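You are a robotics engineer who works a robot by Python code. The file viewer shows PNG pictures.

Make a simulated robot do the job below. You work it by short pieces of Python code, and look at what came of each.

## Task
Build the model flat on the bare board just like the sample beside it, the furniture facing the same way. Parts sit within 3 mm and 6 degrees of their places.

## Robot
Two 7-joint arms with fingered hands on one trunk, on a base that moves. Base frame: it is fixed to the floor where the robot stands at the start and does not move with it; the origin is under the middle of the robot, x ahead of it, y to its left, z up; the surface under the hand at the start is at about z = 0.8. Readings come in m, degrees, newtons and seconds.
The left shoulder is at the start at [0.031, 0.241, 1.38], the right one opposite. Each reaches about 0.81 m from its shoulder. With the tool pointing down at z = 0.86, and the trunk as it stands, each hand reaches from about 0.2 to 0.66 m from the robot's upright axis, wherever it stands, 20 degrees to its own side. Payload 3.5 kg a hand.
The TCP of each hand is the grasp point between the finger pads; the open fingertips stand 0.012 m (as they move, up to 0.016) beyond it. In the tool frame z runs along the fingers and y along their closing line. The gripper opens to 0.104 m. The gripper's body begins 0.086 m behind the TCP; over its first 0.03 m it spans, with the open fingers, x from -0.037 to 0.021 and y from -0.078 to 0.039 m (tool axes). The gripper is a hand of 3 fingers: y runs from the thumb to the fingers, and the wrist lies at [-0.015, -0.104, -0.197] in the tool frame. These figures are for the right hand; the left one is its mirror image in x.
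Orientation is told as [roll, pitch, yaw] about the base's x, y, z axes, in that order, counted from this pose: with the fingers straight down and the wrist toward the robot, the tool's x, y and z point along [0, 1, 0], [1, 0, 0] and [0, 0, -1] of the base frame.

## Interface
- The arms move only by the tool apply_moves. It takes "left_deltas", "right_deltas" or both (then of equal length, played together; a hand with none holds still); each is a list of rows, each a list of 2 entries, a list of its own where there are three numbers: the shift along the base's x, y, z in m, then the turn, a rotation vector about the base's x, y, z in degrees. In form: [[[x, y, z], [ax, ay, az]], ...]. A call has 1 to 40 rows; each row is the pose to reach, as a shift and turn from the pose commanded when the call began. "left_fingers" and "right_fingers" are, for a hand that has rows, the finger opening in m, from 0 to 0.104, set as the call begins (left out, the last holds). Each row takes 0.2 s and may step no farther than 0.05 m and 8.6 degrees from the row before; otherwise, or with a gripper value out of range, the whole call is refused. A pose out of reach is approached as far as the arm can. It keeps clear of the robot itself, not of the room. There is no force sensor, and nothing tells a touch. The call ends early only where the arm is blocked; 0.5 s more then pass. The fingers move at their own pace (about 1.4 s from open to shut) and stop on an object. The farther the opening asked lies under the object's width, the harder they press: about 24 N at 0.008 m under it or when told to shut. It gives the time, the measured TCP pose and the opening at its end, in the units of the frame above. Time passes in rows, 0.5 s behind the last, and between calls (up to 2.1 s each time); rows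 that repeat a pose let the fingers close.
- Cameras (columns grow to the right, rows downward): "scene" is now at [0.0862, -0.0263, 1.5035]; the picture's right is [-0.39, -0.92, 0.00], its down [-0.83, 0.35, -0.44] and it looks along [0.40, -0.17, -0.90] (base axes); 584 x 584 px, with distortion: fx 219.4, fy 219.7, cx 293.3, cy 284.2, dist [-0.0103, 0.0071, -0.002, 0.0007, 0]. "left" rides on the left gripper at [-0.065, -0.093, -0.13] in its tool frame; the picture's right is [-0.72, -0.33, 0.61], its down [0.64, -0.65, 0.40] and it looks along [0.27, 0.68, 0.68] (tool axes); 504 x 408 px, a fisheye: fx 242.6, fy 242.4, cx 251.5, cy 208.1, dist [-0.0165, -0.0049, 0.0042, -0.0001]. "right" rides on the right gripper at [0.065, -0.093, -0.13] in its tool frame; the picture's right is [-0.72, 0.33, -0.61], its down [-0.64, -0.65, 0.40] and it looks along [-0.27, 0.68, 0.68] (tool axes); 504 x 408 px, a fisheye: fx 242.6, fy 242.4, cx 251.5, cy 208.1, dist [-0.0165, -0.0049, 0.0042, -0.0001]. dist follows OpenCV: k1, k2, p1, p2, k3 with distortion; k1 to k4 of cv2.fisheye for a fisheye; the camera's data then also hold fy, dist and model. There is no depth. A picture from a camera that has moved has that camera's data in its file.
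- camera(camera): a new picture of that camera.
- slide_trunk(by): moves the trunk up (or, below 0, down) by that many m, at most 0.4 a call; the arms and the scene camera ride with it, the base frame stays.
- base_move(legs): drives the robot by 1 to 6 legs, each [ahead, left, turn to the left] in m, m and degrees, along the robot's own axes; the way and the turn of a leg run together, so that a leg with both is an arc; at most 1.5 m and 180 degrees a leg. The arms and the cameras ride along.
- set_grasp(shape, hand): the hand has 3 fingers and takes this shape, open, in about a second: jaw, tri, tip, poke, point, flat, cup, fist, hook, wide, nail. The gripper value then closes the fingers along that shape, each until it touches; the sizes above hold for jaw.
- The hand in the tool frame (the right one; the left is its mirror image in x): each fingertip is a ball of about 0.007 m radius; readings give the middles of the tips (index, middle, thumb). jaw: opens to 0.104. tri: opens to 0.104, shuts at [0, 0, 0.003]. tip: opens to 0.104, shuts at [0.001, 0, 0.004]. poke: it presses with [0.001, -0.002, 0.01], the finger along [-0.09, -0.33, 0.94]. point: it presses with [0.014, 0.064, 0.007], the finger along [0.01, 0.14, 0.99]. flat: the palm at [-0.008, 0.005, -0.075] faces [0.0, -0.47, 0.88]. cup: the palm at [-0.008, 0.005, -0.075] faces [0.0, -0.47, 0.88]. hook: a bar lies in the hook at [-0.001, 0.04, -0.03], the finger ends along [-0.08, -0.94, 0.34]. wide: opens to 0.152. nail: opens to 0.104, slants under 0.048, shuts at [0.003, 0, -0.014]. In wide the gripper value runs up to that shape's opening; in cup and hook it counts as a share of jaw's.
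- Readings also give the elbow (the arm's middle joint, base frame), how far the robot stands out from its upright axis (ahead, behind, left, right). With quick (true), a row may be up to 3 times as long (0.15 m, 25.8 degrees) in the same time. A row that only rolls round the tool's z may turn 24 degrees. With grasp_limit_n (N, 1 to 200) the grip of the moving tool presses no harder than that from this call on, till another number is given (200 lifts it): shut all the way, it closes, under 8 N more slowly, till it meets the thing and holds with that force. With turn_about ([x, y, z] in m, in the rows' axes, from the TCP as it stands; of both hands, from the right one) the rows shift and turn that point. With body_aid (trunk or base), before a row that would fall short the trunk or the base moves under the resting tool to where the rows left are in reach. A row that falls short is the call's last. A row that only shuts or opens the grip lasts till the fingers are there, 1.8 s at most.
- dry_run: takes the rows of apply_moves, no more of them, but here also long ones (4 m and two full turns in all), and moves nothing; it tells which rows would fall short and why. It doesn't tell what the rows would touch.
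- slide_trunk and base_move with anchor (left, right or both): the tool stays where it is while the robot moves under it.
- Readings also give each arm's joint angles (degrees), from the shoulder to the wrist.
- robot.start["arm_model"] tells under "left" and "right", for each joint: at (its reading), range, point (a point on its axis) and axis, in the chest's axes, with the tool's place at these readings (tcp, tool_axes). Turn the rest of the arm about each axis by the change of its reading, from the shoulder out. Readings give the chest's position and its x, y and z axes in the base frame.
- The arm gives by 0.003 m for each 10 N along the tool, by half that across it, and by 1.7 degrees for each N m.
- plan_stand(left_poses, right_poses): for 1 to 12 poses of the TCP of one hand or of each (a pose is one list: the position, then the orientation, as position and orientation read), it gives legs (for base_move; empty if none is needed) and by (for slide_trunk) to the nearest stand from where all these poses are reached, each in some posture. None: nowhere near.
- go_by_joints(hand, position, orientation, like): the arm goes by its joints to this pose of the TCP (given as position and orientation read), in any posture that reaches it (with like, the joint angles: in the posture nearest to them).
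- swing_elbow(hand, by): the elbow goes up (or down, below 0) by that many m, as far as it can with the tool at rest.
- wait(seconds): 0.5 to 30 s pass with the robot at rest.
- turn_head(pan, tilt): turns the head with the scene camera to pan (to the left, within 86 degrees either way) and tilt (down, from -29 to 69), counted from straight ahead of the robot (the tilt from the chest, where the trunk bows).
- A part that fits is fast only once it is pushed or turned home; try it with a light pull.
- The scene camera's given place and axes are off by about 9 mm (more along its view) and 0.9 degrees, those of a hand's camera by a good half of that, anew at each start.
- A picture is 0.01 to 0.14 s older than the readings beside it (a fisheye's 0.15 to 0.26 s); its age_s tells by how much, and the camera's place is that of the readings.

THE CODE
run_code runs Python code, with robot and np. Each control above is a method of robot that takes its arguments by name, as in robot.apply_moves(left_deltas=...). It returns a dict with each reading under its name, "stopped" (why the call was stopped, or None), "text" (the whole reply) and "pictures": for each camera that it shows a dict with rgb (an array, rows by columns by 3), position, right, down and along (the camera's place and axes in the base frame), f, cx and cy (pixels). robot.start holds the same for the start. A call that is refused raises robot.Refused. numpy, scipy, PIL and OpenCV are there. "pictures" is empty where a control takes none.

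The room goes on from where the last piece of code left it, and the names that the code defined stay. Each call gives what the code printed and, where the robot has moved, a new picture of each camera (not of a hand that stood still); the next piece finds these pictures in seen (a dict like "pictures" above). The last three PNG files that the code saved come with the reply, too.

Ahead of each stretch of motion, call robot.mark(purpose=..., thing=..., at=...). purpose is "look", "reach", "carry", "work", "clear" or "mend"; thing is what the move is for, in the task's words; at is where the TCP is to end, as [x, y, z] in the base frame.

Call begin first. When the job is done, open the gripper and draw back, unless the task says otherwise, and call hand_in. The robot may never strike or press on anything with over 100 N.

Request:
begin()

```text
The code runs in /workdir/runs/start0.
clock: 0.0
left_position: [0.4082, 0.0158, 1.1325]
left_orientation: [-0.1, 0.0, 0.0]
left_finger_gap: 0.1034
left_shape: jaw
left_fingertips: [[-0.0058, 0.0583, 0.0028], [0.0109, 0.0583, 0.0038], [0.0003, -0.0598, 0.0017]]
left_joint angles: [28.7, -7.9, -39.6, 118.2, -13.7, -114.7, 32.8]
left_elbow: [0.1839, 0.183, 1.1248]
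right_position: [0.351, -0.3253, 1.0834]
right_orientation: [0.0, 0.1, 0.0]
right_finger_gap: 0.1037
right_shape: jaw
right_fingertips: [[0.0053, 0.0582, 0.0031], [-0.0107, 0.0588, 0.0032], [-0.0001, -0.0587, 0.0021]]
right_joint angles: [-9.1, 43.5, 8.4, 139.1, 34.5, -86.1, 26.8]
right_elbow: [0.0198, -0.4501, 1.1606]
trunk travel left (down, up): [-0.474, 0.28]
robot x, y, heading: [0.0023, -0.0015, -0.3]
stands out: [0.485, 0.24, 0.3, 0.527]
chest position: [0.0102, 0.0002, 1.3809]
chest axes: [[0.9995, 0.0, -0.0303], [0.0, 1.0, 0.0], [0.0303, 0.0, 0.9995]]
head pan, tilt: [-23.0, 64.1]
at 0 s; pictures: scene, right, left
```

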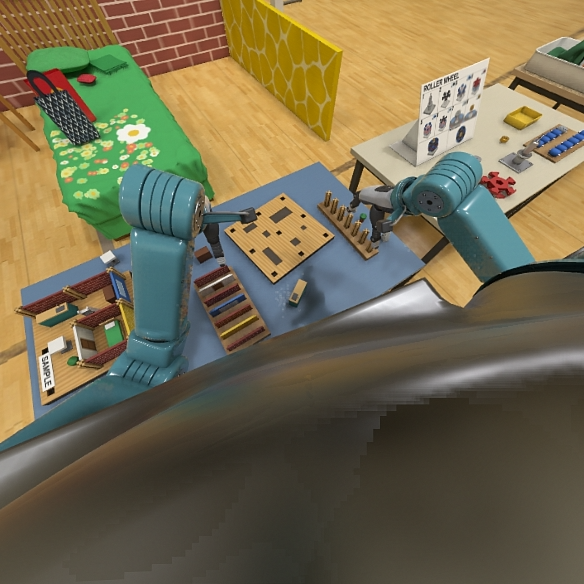

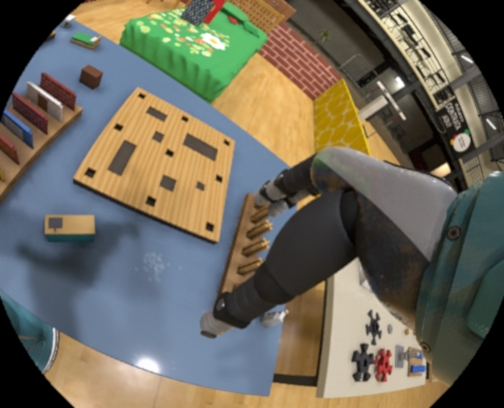

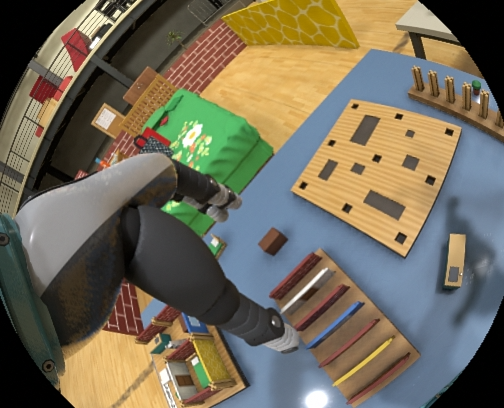

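```python
import numpy as np, cv2
from PIL import Image
print(robot.start.keys())
P=robot.start['pictures']
for k,v in P.items():
    print(k,{a:(b if a!='rgb' else b.shape) for a,b in v.items()})
def up(img,box=None,s=3,name='a.png'):
    if box: img=img[box[1]:box[3],box[0]:box[2]]
    im=cv2.resize(img,None,fx=s,fy=s,interpolation=cv2.INTER_CUBIC)
    Image.fromarray(im).save(name)
up(P['scene']['rgb'],(0,140,440,440),3,'s.png')
up(P['left']['rgb'],None,2.5,'l.png')
up(P['right']['rgb'],None,2.5,'r.png')
print(robot.start['arm_model'])
```

```text
dict_keys(['stopped', 'text', 'clock', 'left_position', 'left_orientation', 'left_finger_gap', 'left_shape', 'left_fingertips', 'left_joint angles', 'left_elbow', 'right_position', 'right_orientation', 'right_finger_gap', 'right_shape', 'right_fingertips', 'right_joint angles', 'right_elbow', 'trunk travel left (down, up)', 'robot x, y, heading', 'stands out', 'chest position', 'chest axes', 'head pan, tilt', 'pictures', 'arm_model'])
scene {'position': array([ 0.0862, -0.0263,  1.5035]), 'right': array([-0.3907, -0.9205,  0.    ]), 'down': array([-0.8278,  0.3513, -0.4374]), 'along': array([ 0.4026, -0.1709, -0.8993]), 'f': 219.4, 'cx': 293.3, 'cy': 284.2, 'fy': 219.7, 'dist': array([-0.0103,  0.0071, -0.002 ,  0.0007,  0.    ]), 'model': 'radial', 'age_s': 0.115, 'rgb': (584, 584, 3)}
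right {'position': array([ 0.2588, -0.262 ,  1.2146]), 'right': array([ 0.3274, -0.7189,  0.6133]), 'down': array([-0.6526, -0.6414, -0.4034]), 'along': array([ 0.6833, -0.2682, -0.6791]), 'f': 242.6, 'cx': 251.5, 'cy': 208.1, 'fy': 242.4, 'dist': array([-0.0165, -0.0049,  0.0042, -0.0001]), 'model': 'fisheye', 'age_s': 0.205, 'rgb': (408, 504, 3)}
left {'position': array([ 0.3162, -0.0483,  1.2624]), 'right': array([-0.3269, -0.7191, -0.6132]), 'down': array([-0.6529,  0.6409, -0.4037]), 'along': array([ 0.6833,  0.2685, -0.6791]), 'f': 242.6, 'cx': 251.5, 'cy': 208.1, 'fy': 242.4, 'dist': array([-0.0165, -0.0049,  0.0042, -0.0001]), 'model': 'fisheye', 'age_s': 0.175, 'rgb': (408, 504, 3)}
{'left': {'at': [28.69, -7.89, -39.59, 118.17, -13.7, -114.7, 32.77], 'range': [[-66.0, 170.0], [-23.0, 147.0], [-147.0, 147.0], [2.0, 144.0], [-164.0, 164.0], [-115.0, 115.0], [-172.0, 172.0]], 'point': [[0.02, 0.1735, 0.0], [0.02, 0.2405, 0.0], [0.063, 0.2281, -0.0786], [0.1816, 0.181, -0.2492], [0.2321, 0.1252, -0.1936], [0.2954, 0.0321, -0.0414], [0.3298, 0.0321, -0.0843]], 'axis': [[0.0, -1.0, 0.0], [0.8772, 0.0, 0.4801], [-0.4755, 0.1372, 0.8689], [-0.6098, -0.7634, -0.2132], [-0.3345, 0.4917, -0.804], [-0.4222, -0.8409, -0.3386], [-0.6257, 0.0, 0.7801]], 'slides': [False, False, False, False, False, False, False], 'tcp': [0.4058, 0.017, -0.2354], 'tool_axes': [[-0.0001, 1.0, -0.0001], [0.9995, 0.0001, 0.0302], [0.0302, -0.0001, -0.9995]]}, 'right': {'at': [-9.14, 43.52, 8.42, 139.12, 34.53, -86.09, 26.83], 'range': [[-66.0, 170.0], [-23.0, 147.0], [-147.0, 147.0], [2.0, 144.0], [-164.0, 164.0], [-115.0, 115.0], [-172.0, 172.0]], 'point': [[0.02, -0.1735, 0.0], [0.02, -0.2405, 0.0], [0.0096, -0.3028, -0.0648], [0.0138, -0.4512, -0.2176], [0.0988, -0.4263, -0.1874], [0.2383, -0.3409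, -0.0921], [0.2727, -0.3409, -0.135]], 'axis': [[0.0, -1.0, 0.0], [-0.9873, 0.0, 0.1588], [-0.1152, -0.6886, -0.716], [-0.0364, -0.7174, 0.6957], [0.7367, 0.4511, 0.5037], [0.3527, -0.8919, 0.2829], [0.6258, 0.0, -0.78]], 'slides': [False, False, False, False, False, False, False], 'tcp': [0.3487, -0.3258, -0.2861], 'tool_axes': [[-0.0007, 1.0, -0.0006], [0.9995, 0.0008, 0.0303], [0.0303, -0.0006, -0.9995]]}}
at 0 s; pictures: s.png, l.png, r.png
```

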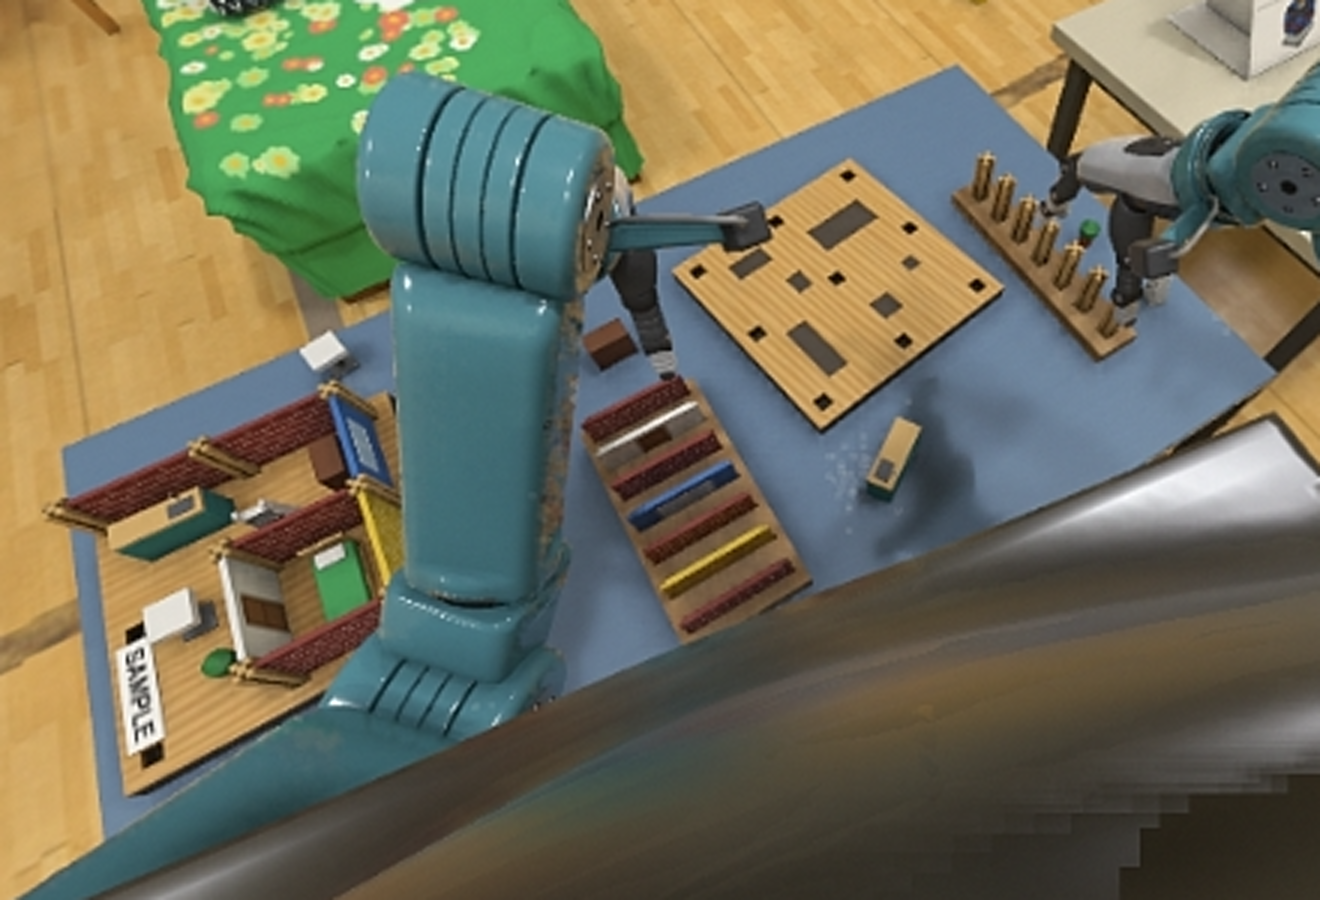

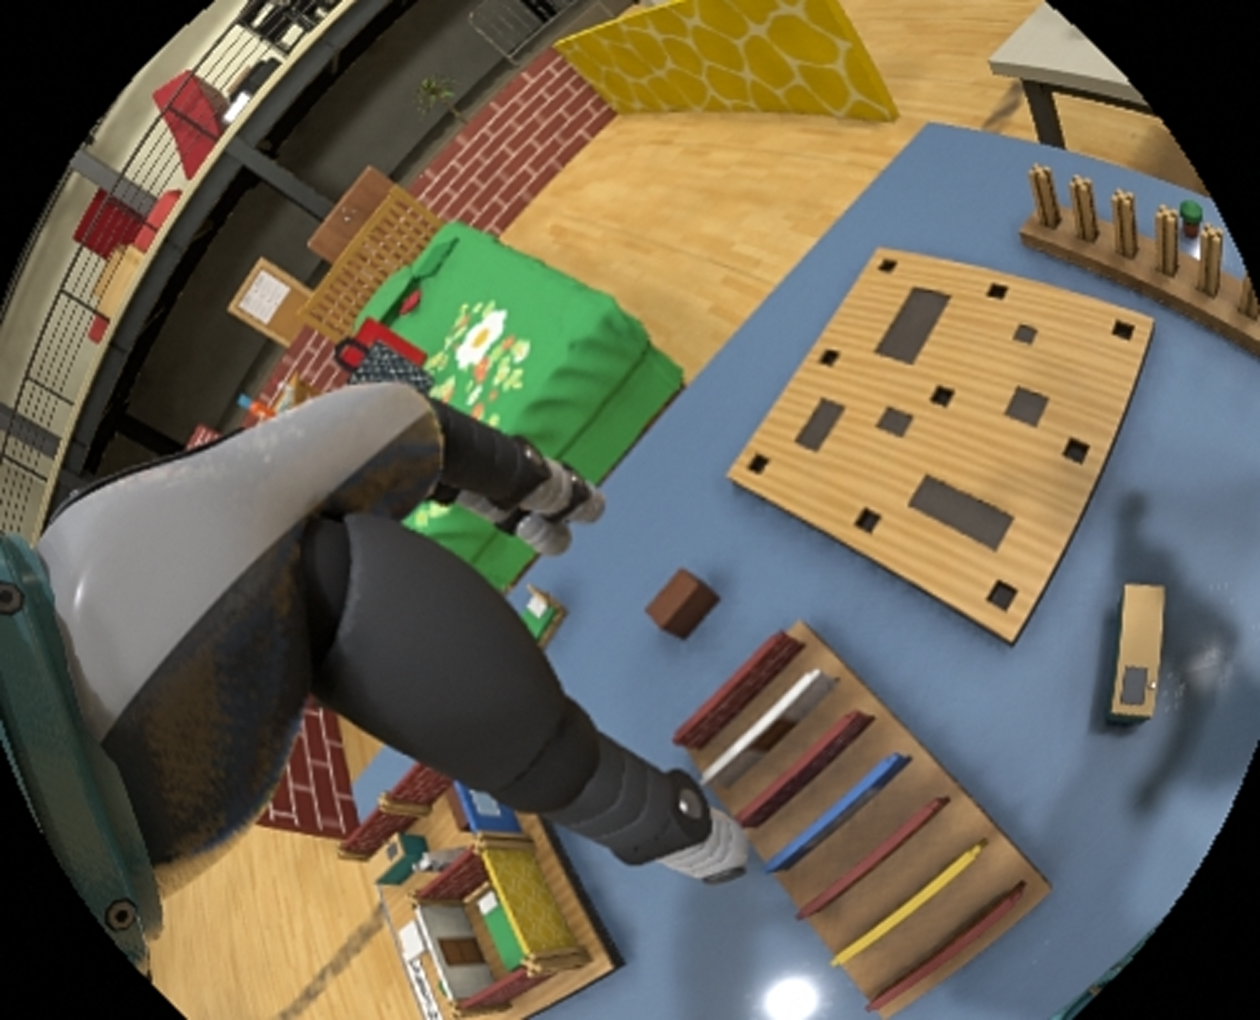

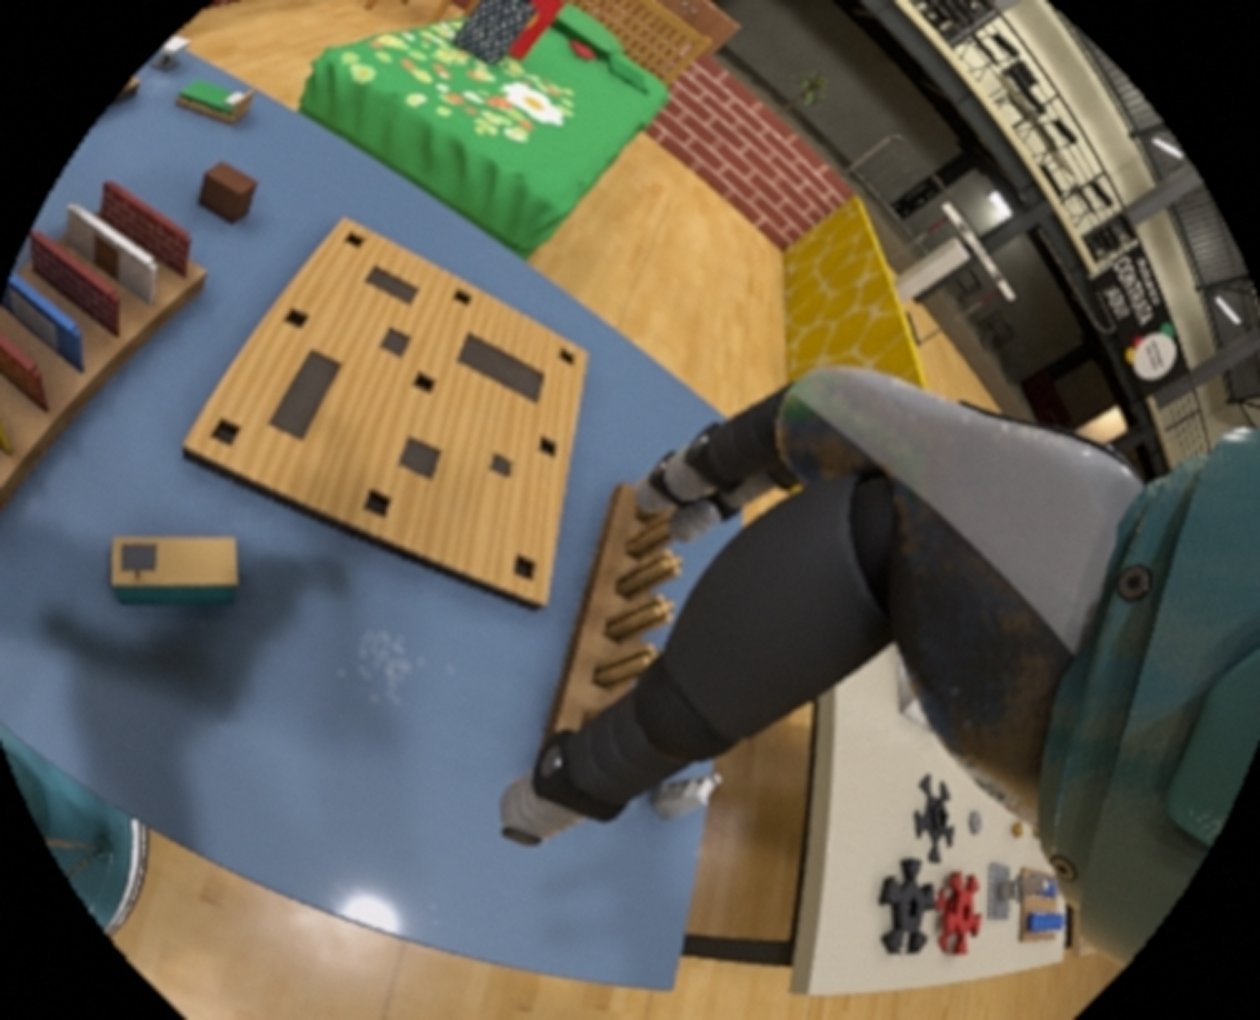

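```python
lib = r'''
import numpy as np, cv2, pickle
from PIL import Image
from scipy.spatial.transform import Rotation as Rot
from scipy.optimize import least_squares
def camR(c): return np.stack([c['right'],c['down'],c['along']],1)
def orth(R):
    u,s,v=np.linalg.svd(R); return u@v
def proj(c,X):
    X=np.atleast_2d(np.asarray(X,float)); Y=(X-c['position'])@orth(camR(c))
    d=c['dist']
    if c['model']=='fisheye':
        r=np.hypot(Y[:,0],Y[:,1]); th=np.arctan2(r,Y[:,2])
        td=th*(1+d[0]*th**2+d[1]*th**4+d[2]*th**6+d[3]*th**8)
        s=td/np.maximum(r,1e-12); x=Y[:,0]*s; y=Y[:,1]*s
    else:
        z=np.where(Y[:,2]>1e-3,Y[:,2],1e-3)
        a=Y[:,0]/z; b=Y[:,1]/z; r2=a*a+b*b
        k=1+d[0]*r2+d[1]*r2**2+d[4]*r2**3
        x=a*k+2*d[2]*a*b+d[3]*(r2+2*a*a); y=b*k+d[2]*(r2+2*b*b)+2*d[3]*a*b
    return np.stack([c['f']*x+c['cx'],c['fy']*y+c['cy']],1)
def ray(c,uv):
    uv=np.atleast_2d(np.asarray(uv,float)); d=c['dist']
    x=(uv[:,0]-c['cx'])/c['f']; y=(uv[:,1]-c['cy'])/c['fy']
    if c['model']=='fisheye':
        td=np.hypot(x,y); th=td.copy()
        for i in range(20): th=td/(1+d[0]*th**2+d[1]*th**4+d[2]*th**6+d[3]*th**8)
        s=np.sin(th)/np.maximum(td,1e-12); Y=np.stack([x*s,y*s,np.cos(th)],1)
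    else:
        a=x.copy(); b=y.copy()
        for i in range(30):
            r2=a*a+b*b;k=1+d[0]*r2+d[1]*r2**2+d[4]*r2**3
            a=(x-(2*d[2]*a*b+d[3]*(r2+2*a*a)))/k; b=(y-(d[2]*(r2+2*b*b)+2*d[3]*a*b))/k
        Y=np.stack([a,b,np.ones_like(a)],1); Y/=np.linalg.norm(Y,axis=1)[:,None]
    return Y@orth(camR(c)).T
def onz(c,uv,z):
    r=ray(c,uv); t=(z-c['position'][2])/r[:,2]; return c['position']+r*t[:,None]
def tri(obs):
    A=np.zeros((3,3));b=np.zeros(3)
    for c,uv in obs:
        r=ray(c,uv)[0]; M=np.eye(3)-np.outer(r,r); A+=M; b+=M@c['position']
    X=np.linalg.solve(A,b)
    return X,[np.round(proj(c,X)[0]-uv,1) for c,uv in obs]
def ortho(c,z,x0,x1,y0,y1,res=0.001,grid=None):
    # picture up = +x, picture left = +y
    xs=np.arange(x1,x0,-res); ys=np.arange(y1,y0,-res)
    X,Y=np.meshgrid(xs,ys,indexing='ij')
    uv=proj(c,np.stack([X.ravel(),Y.ravel(),np.full(X.size,z)],1)).astype(np.float32)
    im=cv2.remap(c['rgb'],uv[:,0].reshape(X.shape),uv[:,1].reshape(X.shape),cv2.INTER_CUBIC)
    im=np.ascontiguousarray(im)
    if grid:
        for x in np.arange(np.ceil(x0/grid)*grid,x1,grid):
            r=int(round((x1-x)/res)); cv2.line(im,(0,r),(12,r),(255,255,0),1); cv2.putText(im,'%.3f'%x,(14,r+4),0,0.4,(255,255,0),1)
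            for y in np.arange(np.ceil(y0/grid)*grid,y1,grid):
                q=int(round((y1-y)/res)); cv2.drawMarker(im,(q,r),(255,255,0),cv2.MARKER_CROSS,5,1)
        for y in np.arange(np.ceil(y0/grid)*grid,y1,grid):
            q=int(round((y1-y)/res)); cv2.putText(im,'%.3f'%y,(q-18,12),0,0.4,(255,255,0),1)
    return im
def sv(im,name): Image.fromarray(im).save(name)
'''
open('lib.py','w').write(lib); exec(lib)
S0,L0,R0=P['scene'],P['left'],P['right']
hs=[(697,272),(776,221),(848,176),(757,333),(836,278),(909,228),(823,402),(904,341),(977,286)]
hl=[(758,464),(829,357),(887,265),(868,520),(942,396),(997,291),(1002,595),(1076,450),(1123,330)]
hr=[(355,239),(462,297),(567,356),(296,318),(424,382),(547,446),(226,432),(377,503),(525,567)]
for a,b,c in zip(hs,hl,hr):
    a=(np.array(a)+.5)/3-.5+[0,140]; b=(np.array(b)+.5)/2.5-.5; c=(np.array(c)+.5)/2.5-.5
    X,e=tri([(S0,a),(L0,b),(R0,c)]); X2,e2=tri([(L0,b),(R0,c)])
    print(X.round(4),e,X2.round(4),e2)
sv(ortho(S0,0.8,0.1,0.8,-0.6,0.75,0.001,0.05),'s.png')
```

```text
[ 0.7061 -0.0219  0.8139] [array([-0.8,  0.7]), array([ 1.5, -0.5]), array([ 1. , -0.9])] [ 0.714  -0.0172  0.8046] [array([0.3, 0.7]), array([ 0.6, -0.3])]
[ 0.7472 -0.1472  0.8159] [array([-0.6,  0.7]), array([1.2, 0.3]), array([ 1.6, -0.9])] [ 0.7511 -0.1453  0.8111] [array([0.5, 1.2]), array([ 1.1, -0.7])]
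[ 0.7889 -0.2711  0.8172] [array([-0.5,  0.1]), array([1.1, 1. ]), array([ 1.4, -0.6])] [ 0.7914 -0.2707  0.8152] [array([0.6, 1.3]), array([ 1.2, -0.7])]
[ 0.5786 -0.0659  0.8169] [array([-0.3,  1.1]), array([ 0.7, -0.9]), array([ 0.9, -1. ])] [ 0.581  -0.0635  0.8102] [array([0.1, 0.3]), array([ 0.3, -0.2])]
[ 0.6215 -0.1894  0.8171] [array([-0.1,  0.7]), array([ 0.2, -0.1]), array([ 1. , -0.7])] [ 0.6216 -0.1889  0.815 ] [array([0.2, 0.5]), array([ 0.5, -0.3])]
[ 0.6627 -0.3125  0.8187] [array([0. , 0.3]), array([0.3, 0.7]), array([ 1.1, -0.6])] [ 0.6621 -0.3123  0.8185] [array([0.4, 0.9]), array([ 0.9, -0.5])]
[ 0.4533 -0.1088  0.8189] [array([0.2, 1.1]), array([-0.1, -1.7]), array([-0., -1.])] [ 0.4534 -0.108   0.8134] [array([-0.2, -0.6]), array([-0.5,  0.3])]
[ 0.4947 -0.2317  0.8211] [array([0.3, 0.6]), array([-0.2, -0.6]), array([ 0.3, -0.7])] [ 0.4943 -0.232   0.8189] [array([-0., -0.]), array([-0.,  0.])]
[ 0.5364 -0.3537  0.8221] [array([0.4, 0.1]), array([-0.3,  0.1]), array([-0. , -0.5])] [ 0.536  -0.3544  0.8217] [array([0. , 0.1]), array([ 0.1, -0.1])]
at 0 s; pictures: s.png
```

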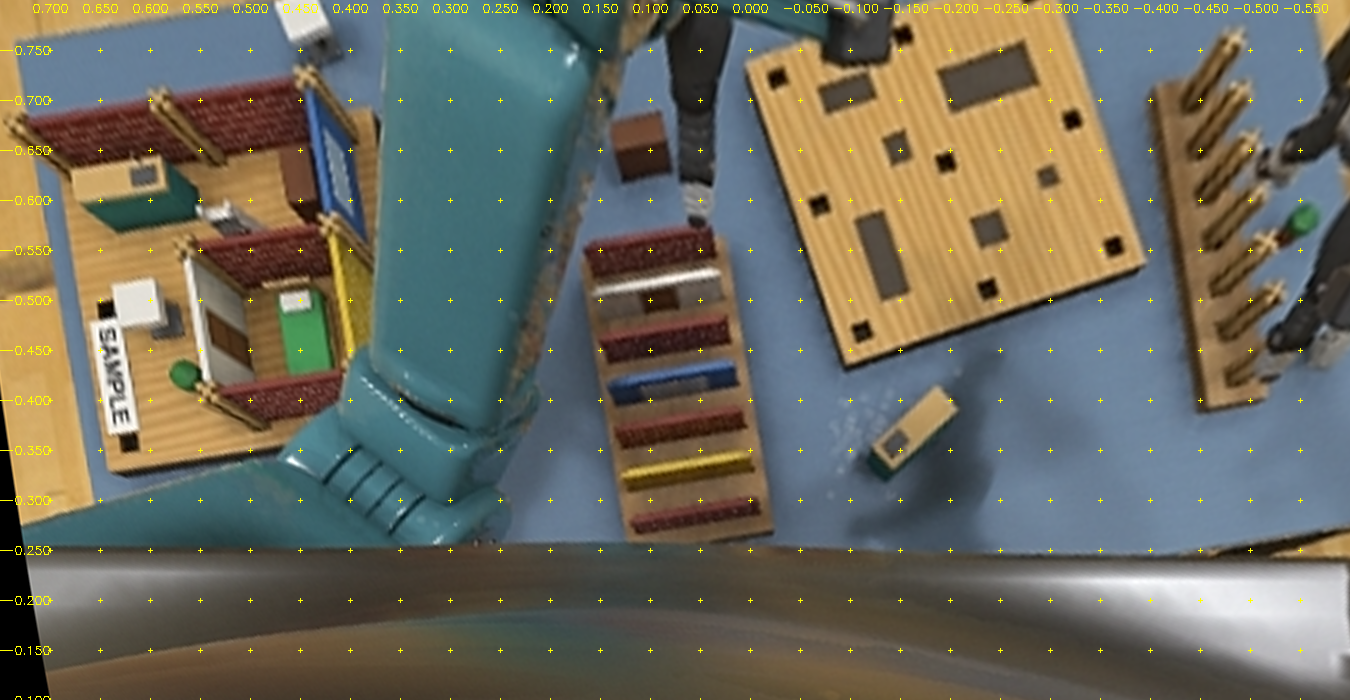

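```python
sv(ortho(S0,0.8,0.0,1.0,-0.8,0.85,0.00125,0.1),'s.png')
sv(ortho(L0,0.8,0.0,1.0,-0.8,0.85,0.00125,0.1),'l.png')
sv(ortho(R0,0.8,0.0,1.0,-0.8,0.85,0.00125,0.1),'r.png')
print(robot.start['text'])
print([m for m in dir(robot) if not m.startswith('_')])
```

```text
clock: 0.0
left_position: [0.4082, 0.0158, 1.1325]
left_orientation: [-0.1, 0.0, 0.0]
left_finger_gap: 0.1034
left_shape: jaw
left_fingertips: [[-0.0058, 0.0583, 0.0028], [0.0109, 0.0583, 0.0038], [0.0003, -0.0598, 0.0017]]
left_joint angles: [28.7, -7.9, -39.6, 118.2, -13.7, -114.7, 32.8]
left_elbow: [0.1839, 0.183, 1.1248]
right_position: [0.351, -0.3253, 1.0834]
right_orientation: [0.0, 0.1, 0.0]
right_finger_gap: 0.1037
right_shape: jaw
right_fingertips: [[0.0053, 0.0582, 0.0031], [-0.0107, 0.0588, 0.0032], [-0.0001, -0.0587, 0.0021]]
right_joint angles: [-9.1, 43.5, 8.4, 139.1, 34.5, -86.1, 26.8]
right_elbow: [0.0198, -0.4501, 1.1606]
trunk travel left (down, up): [-0.474, 0.28]
robot x, y, heading: [0.0023, -0.0015, -0.3]
stands out: [0.485, 0.24, 0.3, 0.527]
chest position: [0.0102, 0.0002, 1.3809]
chest axes: [[0.9995, 0.0, -0.0303], [0.0, 1.0, 0.0], [0.0303, 0.0, 0.9995]]
head pan, tilt: [-23.0, 64.1]
['Refused', 'start']
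at 0 s; pictures: s.png, l.png, r.png
```

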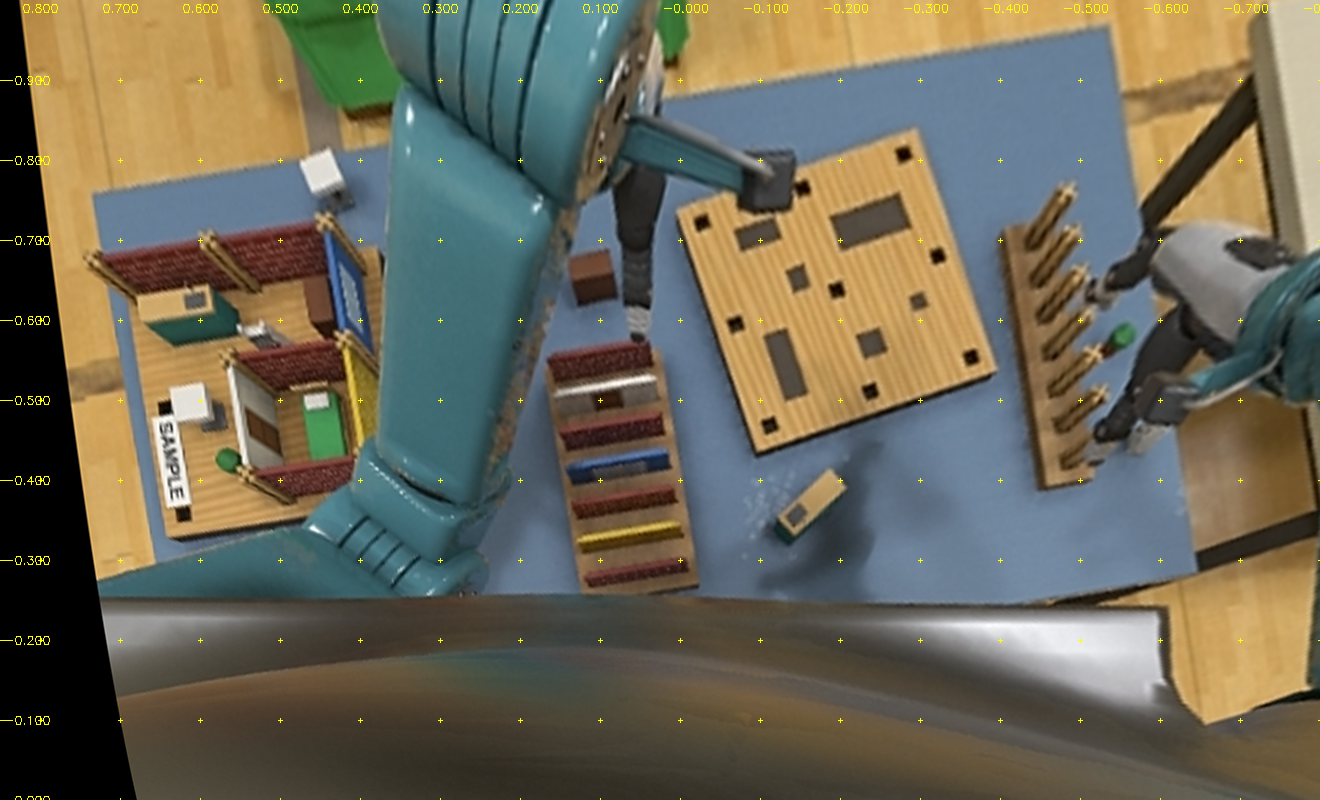

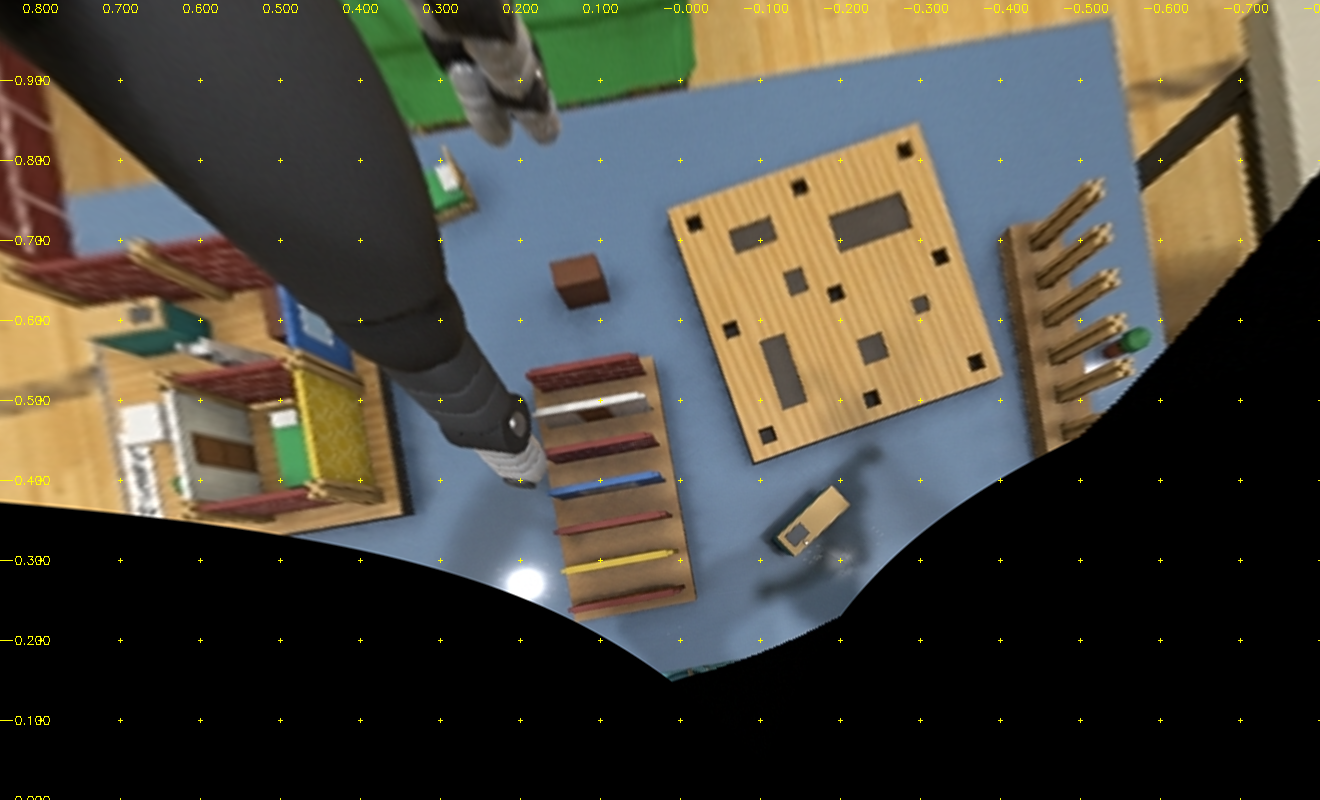

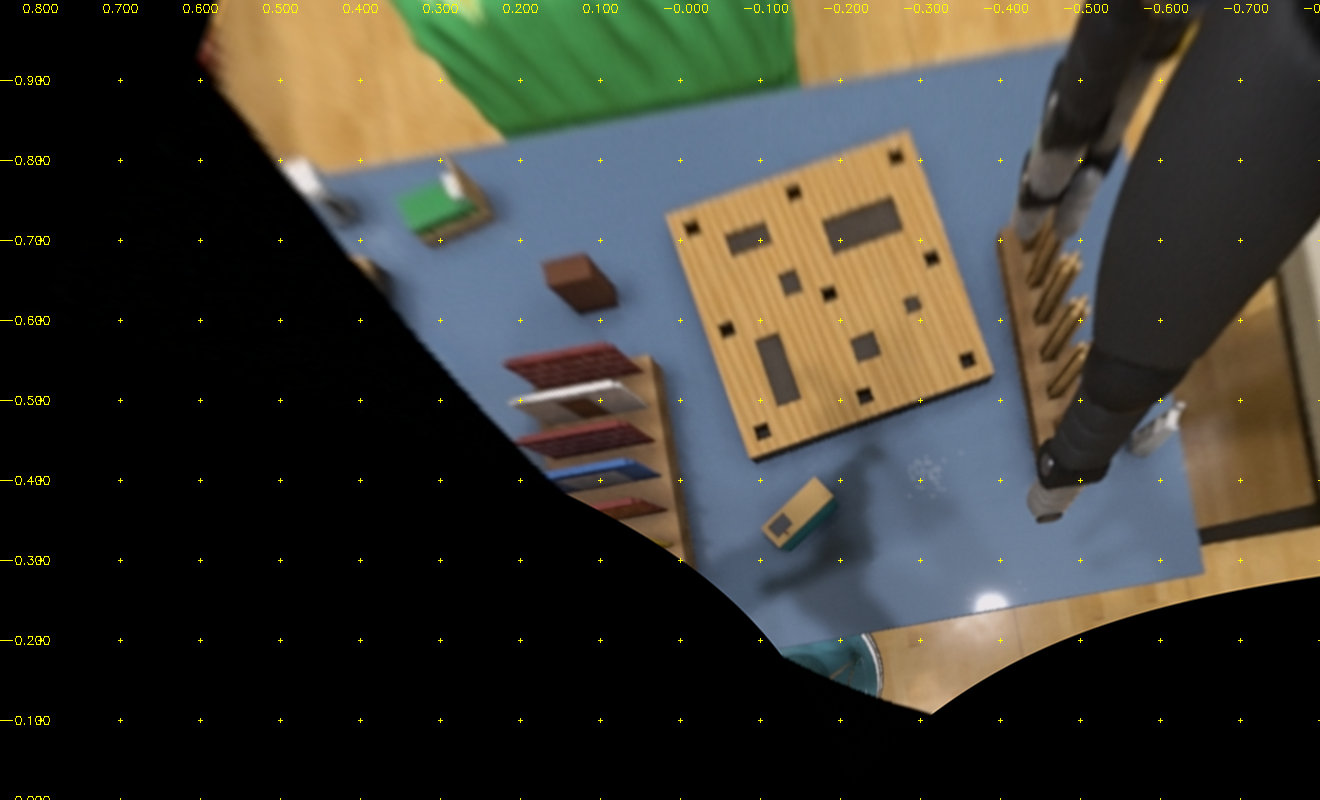

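```python
def ps(**k):
    try:
        r=robot.plan_stand(**k); print(r['text'])
    except Exception as e: print('ERR',e)
ps(right_poses=[[0.79,-0.27,0.90,0,0,18]])
ps(right_poses=[[0.79,-0.27,0.90,0,0,18],[0.79,-0.27,0.98,0,0,18],[0.45,-0.11,0.9,0,0,18],[0.45,-0.47,0.9,0,0,10],[0.70,-0.44,0.9,0,0,10]])
ps(left_poses=[[0.76,0.44,0.84,0,0,18]])
ps(left_poses=[[0.75,-0.15,0.9,0,0,18],[0.28,0.06,0.9,0,0,10]])
r=robot.dry_run(right_deltas=[[[0.79-0.351,-0.27+0.325,0.9-1.083],[0,0,18]]]); print(r['text']); print(r.keys())
r=robot.dry_run(left_deltas=[[[0.76-0.408,0.44-0.016,0.84-1.1325],[0,0,18]]]); print(r['text'])
```

```text
legs: [[0.075, 0.0, 0.0], [0.0, 0.0, 30.0]]
by: -0.2
legs: [[0.075, -0.225, 0.0], [0.0, 0.0, 60.0]]
by: -0.1
legs: [[0.0, 0.225, 0.0], [0.0, 0.0, -60.0]]
by: -0.2
legs: [[0.075, -0.3, 0.0], [0.0, 0.0, -30.0]]
by: -0.1
right hand would fall short: row 1 (row 1: the arm is stretched; short by 0.142 m and 6.0 degrees; the last pose is in reach with the trunk moved by -0.35 m; with body_aid the robot looks for a place from which the rows are in reach)
right fingertips at the last pose, as now bent (base frame): [[0.843, -0.247, 0.898], [0.849, -0.263, 0.897], [0.734, -0.289, 0.899]]
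dict_keys(['stopped', 'text', 'right hand would fall short', 'right fingertips at the last pose, as now bent (base frame)', 'pictures'])
left hand would fall short: row 1 (row 1: the arm is stretched; short by 0.187 m and 5.0 degrees; the last pose is in reach with the trunk moved by -0.4 m; with body_aid the robot looks for a place from which the rows are in reach)
left fingertips at the last pose, as now bent (base frame): [[0.818, 0.453, 0.837], [0.814, 0.47, 0.836], [0.705, 0.423, 0.838]]
at 0 s; pictures: scene
```

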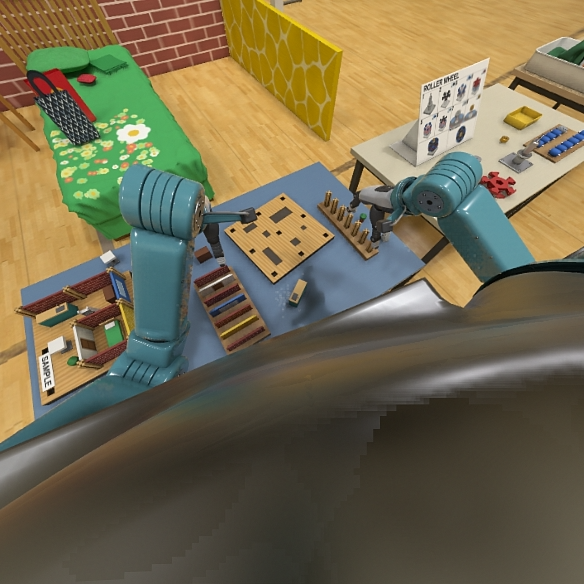

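```python
up(L0['rgb'],(250,220,450,408),6,'l.png')
up(R0['rgb'],(0,0,150,200),6,'r.png')
up(L0['rgb'],(384,40,504,160),8,'s.png')
```

```text
at 0 s; pictures: l.png, r.png, s.png
```

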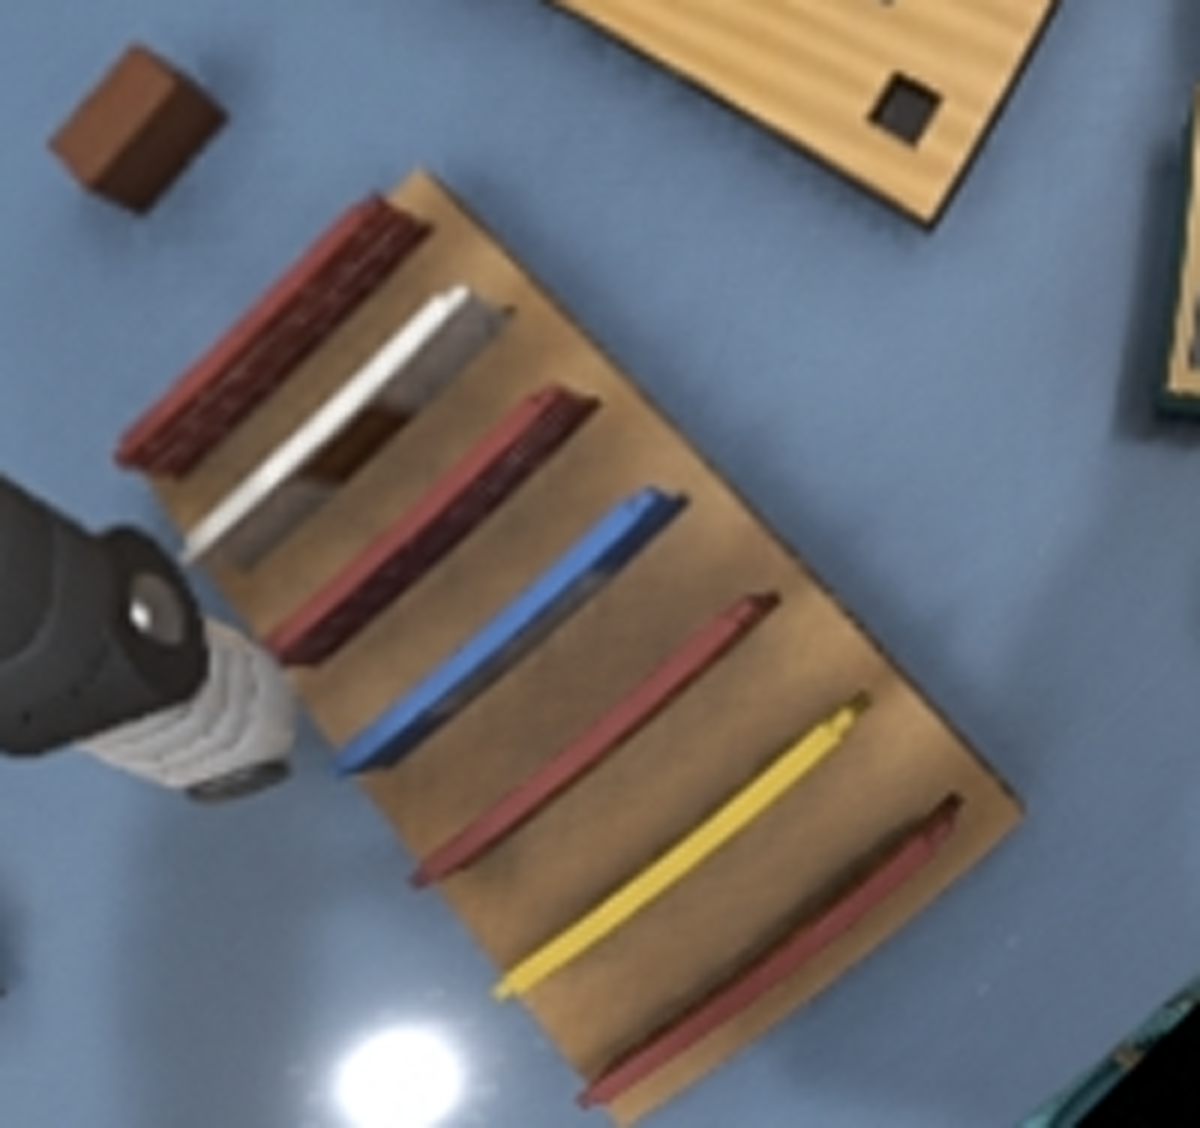

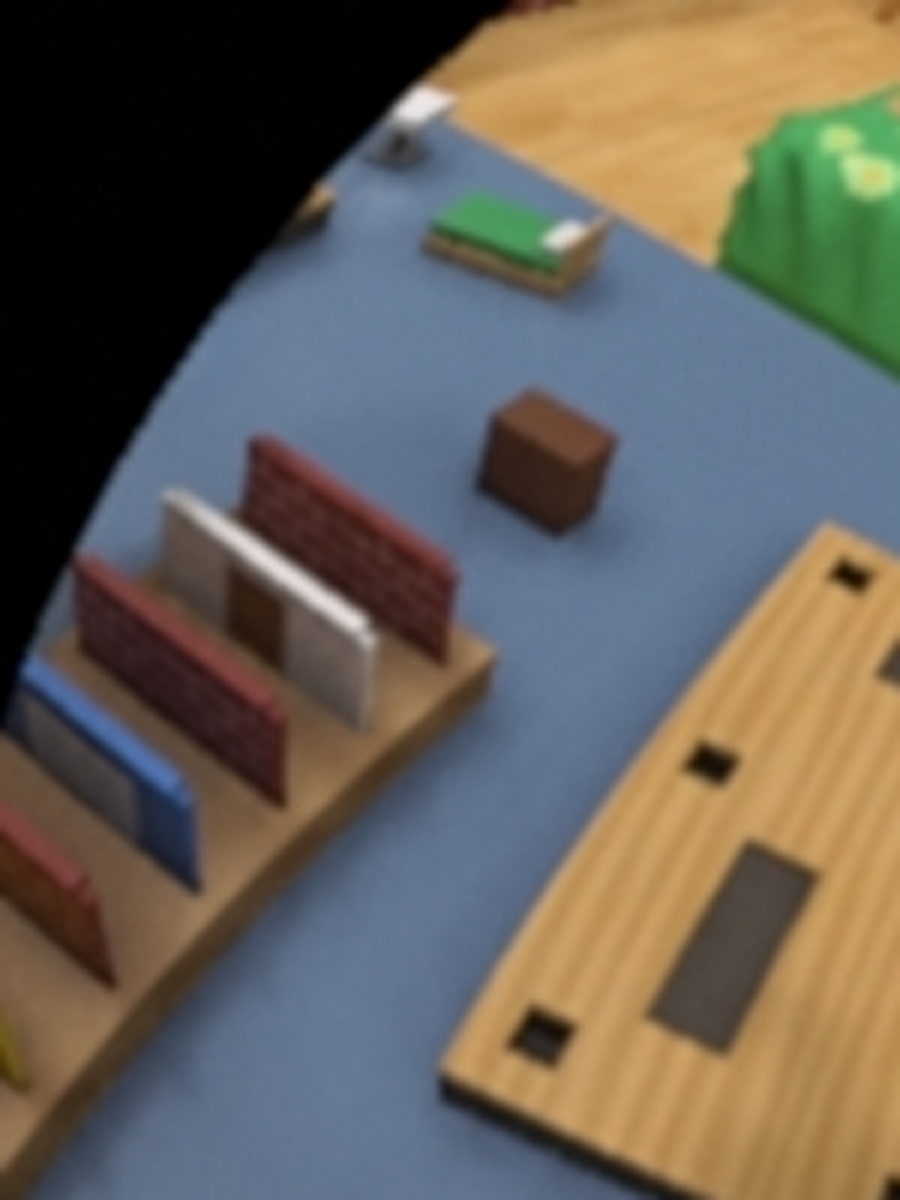

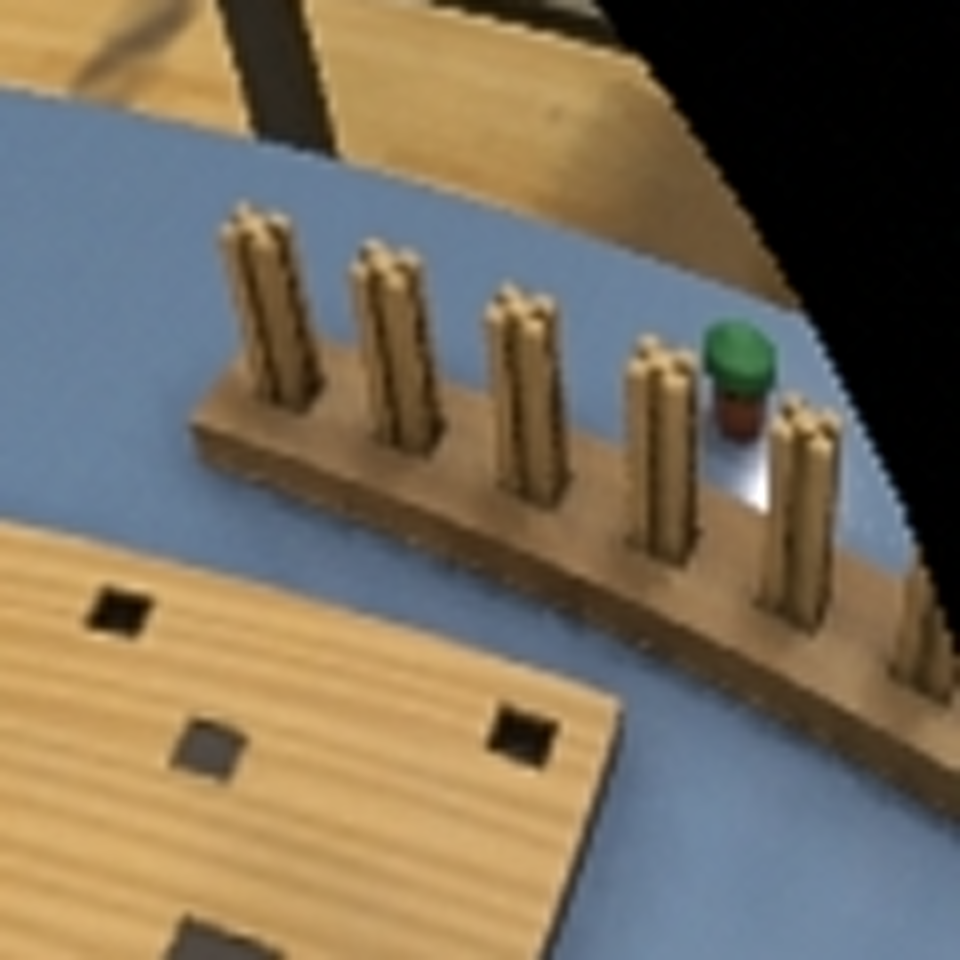

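```python
def U(p,box,s): return (np.array(p,float)+.5)/s-.5+np.array(box[:2])
bl=(250,220); br=(0,0); bs=(0,140)
print('white wall top right',tri([(L0,U((462,290),bl,6)),(R0,U((372,636),br,6))]))
print('white wall top left',tri([(L0,U((186,556),bl,6)),(R0,U((166,494),br,6))]))
print('white wall bottom right',tri([(L0,U((510,310),bl,6)),(R0,U((366,728),br,6))]))
print('rack corner',tri([(L0,U((420,168),bl,6)),(R0,U((496,652),br,6))]))
print('cabinet top',tri([(L0,U((112,110),bl,6)),(R0,U((552,428),br,6))]))
for a,b in zip([(257,225),(388,260),(523,305),(662,357),(806,418)],[(987,160),(1005,182),(1027,204),(1049,227),(1074,251)]):
    print('post top',tri([(L0,U(a,(384,40),8)),(S0,U(b,bs,3))]))
lib2=r'''
AM=robot.start['arm_model']
R00=np.array([[0,1,0],[1,0,0],[0,0,-1.]]).T
def Rori(o): return Rot.from_euler('xyz',o,degrees=True).as_matrix()@R00
def oriR(R): return Rot.from_matrix(R@R00.T).as_euler('xyz',degrees=True)
def fk(h,q):
    m=AM[h]; R=np.eye(3); t=np.zeros(3); pts=[]
    for i in range(7):
        p=np.array(m['point'][i]); a=np.array(m['axis'][i]); a=a/np.linalg.norm(a)
        pts.append(R@p+t)
        Ri=Rot.from_rotvec(a*np.radians(q[i]-m['at'][i])).as_matrix()
        t=R@(p-Ri@p)+t; R=R@Ri
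    return R@np.array(m['tcp'])+t, R@orth(np.array(m['tool_axes']).T), np.array(pts)
'''
open('lib2.py','w').write(lib2); exec(lib2)
st=robot.start
C=np.array(st['chest axes']).T; c0=np.array(st['chest position'])
for h in ('left','right'):
    p,R,pts=fk(h,st[h+'_joint angles']); print(h,(C@p+c0).round(4),st[h+'_position'],oriR(C@R).round(2)); print((pts@C.T+c0).round(3))
    print(np.linalg.norm(pts[3]-pts[1]),np.linalg.norm(pts[5]-pts[3]), R.T@(pts[5]-p))
```

```text
white wall top right (array([0.485946  , 0.03421567, 0.85410716]), [array([-0.3, -0.9]), array([-0.7,  0.4])])
white wall top left (array([0.46700589, 0.15888471, 0.84697965]), [array([-0.2, -0.8]), array([-0.7,  0.3])])
white wall bottom right (array([0.48655688, 0.03290187, 0.81114395]), [array([-0.1, -0.5]), array([-0.4,  0.2])])
rack corner (array([0.55110197, 0.03380332, 0.80742323]), [array([-0. , -0.1]), array([-0.1,  0.1])])
cabinet top (array([0.64603228, 0.12305843, 0.81918642]), [array([0.4, 1. ]), array([ 0.9, -0.5])])
post top (array([ 0.66896174, -0.4216438 ,  0.89441186]), [array([0.7, 0.8]), array([-0.2, -0.6])])
post top (array([ 0.61425033, -0.41686125,  0.90726804]), [array([0.7, 0.9]), array([-0.1, -0.7])])
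post top (array([ 0.57402448, -0.42681627,  0.90417366]), [array([0.7, 1.1]), array([-0.1, -0.7])])
post top (array([ 0.53200031, -0.43425437,  0.90342256]), [array([0.7, 1.2]), array([ 0. , -0.8])])
post top (array([ 0.4921985 , -0.44752624,  0.89736839]), [array([0.6, 1.4]), array([ 0.1, -0.8])])
left [0.4086 0.0171 1.1336] [0.4082, 0.0158, 1.1325] [-0.05 -0.03  0.01]
[[0.03  0.174 1.38 ]
 [0.03  0.241 1.38 ]
 [0.071 0.228 1.3  ]
 [0.184 0.181 1.126]
 [0.236 0.125 1.18 ]
 [0.304 0.032 1.331]
 [0.337 0.032 1.287]]
0.3029116207698621 0.2798258208243122 [ 0.01509118 -0.10448905 -0.19724722]
right [ 0.3502 -0.3256  1.0844] [0.351, -0.3253, 1.0834] [-0.06 -0.02  0.05]
[[ 0.03  -0.173  1.38 ]
 [ 0.03  -0.24   1.38 ]
 [ 0.018 -0.303  1.316]
 [ 0.018 -0.451  1.163]
 [ 0.103 -0.426  1.191]
 [ 0.246 -0.341  1.282]
 [ 0.279 -0.341  1.238]]
0.3029565815585433 0.2798510161667149 [-0.01513695 -0.10448234 -0.19724727]
at 0 s; pictures: none, as the robot has not moved
```

```python
lib3=r'''
import pickle
ST={k:v for k,v in robot.start.items() if k not in('pictures','arm_model')}
LOG=[]
def upd(r):
    for k,v in r.items():
        if k!='pictures': ST[k]=v
    return r
def pose(h): return np.array(ST[h+'_position'],float), Rori(ST[h+'_orientation'])
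def snap(cam,tag=''):
    r=robot.camera(camera=cam); upd(r); c=dict(r['pictures'][cam]); c['cam']=cam; c['tag']=tag
    c['st']={k:v for k,v in ST.items() if k!='text'}; c['id']=len(LOG); LOG.append(c)
    pickle.dump(c,open('pic%03d.pkl'%c['id'],'wb')); return c
def show(h=None):
    for k in ([h] if h else ['left','right']):
        print(k,ST[k+'_position'],ST[k+'_orientation'],'gap',ST[k+'_finger_gap'],'q',ST[k+'_joint angles'],'elbow',ST[k+'_elbow'])
    print('t',ST['clock'],'stopped',ST.get('stopped'),'chest',ST['chest position'],'base',ST['robot x, y, heading'],'trunk',ST['trunk travel left (down, up)'])
def path(h,wps,v=0.04,w=7.5,blend=0.03,ease=True,start=None):
    # wps: list of (pos, ori[rpy] or R or None[, step]) ; returns list of (p,R)
    p0,R0=start if start is not None else pose(h); Ps=[p0];Rs=[R0];vs=[]
    for wp in wps:
        Ps.append(np.array(wp[0],float)); o=wp[1]
        Rs.append(Rs[-1] if o is None else (np.array(o) if np.ndim(o)==2 else Rori(o))); vs.append(wp[2] if len(wp)>2 else v)
    T=[0]; rv=[]
    for i in range(len(wps)):
        r=Rot.from_matrix(Rs[i+1]@Rs[i].T).as_rotvec(); rv.append(r)
        T.append(T[-1]+max(np.linalg.norm(Ps[i+1]-Ps[i])/vs[i],np.degrees(np.linalg.norm(r))/w,1e-3))
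    n=max(1,int(np.ceil(T[-1]))); ts=np.linspace(0,T[-1],n+1)[1:]
    if ease and n>=3:
        n2=n+1; wgt=np.ones(n2); wgt[0]=0.6; wgt[-1]=0.4; ts=np.cumsum(wgt)/wgt.sum()*T[-1]
    out=[]
    for t in ts:
        i=min(np.searchsorted(T,t-1e-9)-1,len(wps)-1); i=max(i,0); s=(t-T[i])/(T[i+1]-T[i])
        out.append((Ps[i]+(Ps[i+1]-Ps[i])*s, Rot.from_rotvec(rv[i]*s).as_matrix()@Rs[i]))
    return out
def rows(h,pl,start=None):
    p0,R0=start if start is not None else pose(h)
    return [[[float(x) for x in np.round(p-p0,5)],[float(x) for x in np.round(Rot.from_matrix(R@R0.T).as_rotvec(degrees=True),3)]] for p,R in pl]
def play(left=None,right=None,dry=False,**k):
    a={}
    n=max(len(left or []),len(right or []))
    if left: a['left_deltas']=left+[left[-1]]*(n-len(left))
    if right: a['right_deltas']=right+[right[-1]]*(n-len(right))
    if dry:
        r=robot.dry_run(**a); print('DRY:',r['text'].split('\n')[0]); return r
    r=upd(robot.apply_moves(**a,**k))
    if r['stopped']: print('STOPPED',r['stopped'])
    ex=[l for l in r['text'].split('\n') if l.split(':')[0] not in robot.start]
    if ex: print(ex)
    return r
def go(h,wps,fingers=None,dry=False,v=0.04,w=7.5,ease=True,**k):
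    rw=rows(h,path(h,wps,v=v,w=w,ease=ease))
    if fingers is not None and not dry: k[h+'_fingers']=fingers
    return play(**{h:rw},dry=dry,**k)
def mark(p,t,at): robot.mark(purpose=p,thing=t,at=[float(round(x,4)) for x in at])
'''
open('lib3.py','w').write(lib3); exec(lib3)
for k in ('scene','left','right'):
    c=dict(P[k]); c['cam']=k; c['tag']='start'; c['st']=dict(ST); c['id']=len(LOG); LOG.append(c)
go('left',[([0.44,0.40,1.06],[0,0,10])],dry=True)
go('left',[([0.44,0.40,1.06],[0,0,10]),([0.50,0.62,1.02],[0,0,10])],dry=True)
mark('look','sample',[0.45,0.56,1.03])
r=go('left',[([0.45,0.56,1.03],[0,0,10])])
show()
c=snap('left','sample1'); s=snap('scene','sample1')
up(c['rgb'],None,2.5,'l.png'); up(s['rgb'],(0,140,440,440),3,'s.png')
```

```text
DRY: every row is in reach
DRY: every row is in reach
["left joints allow a turn about the tool's z of: [60.0, -130.0]"]
left [0.4521, 0.562, 1.0295] [-0.1, 0.1, 10.0] gap 0.1034 q [9.4, 47.3, 13.9, 82.7, 47.2, -65.7, -5.6] elbow [0.0857, 0.4683, 1.1865]
right [0.351, -0.3254, 1.0834] [0.0, 0.1, 0.0] gap 0.1037 q [-9.1, 43.5, 8.4, 139.1, 34.5, -86.1, 26.8] elbow [0.0198, -0.4501, 1.1606]
t 3.5 stopped None chest [0.0102, 0.0001, 1.3808] base [0.0023, -0.0015, -0.3] trunk [-0.474, 0.28]
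at 4 s; pictures: scene, left, l.png, s.png
```

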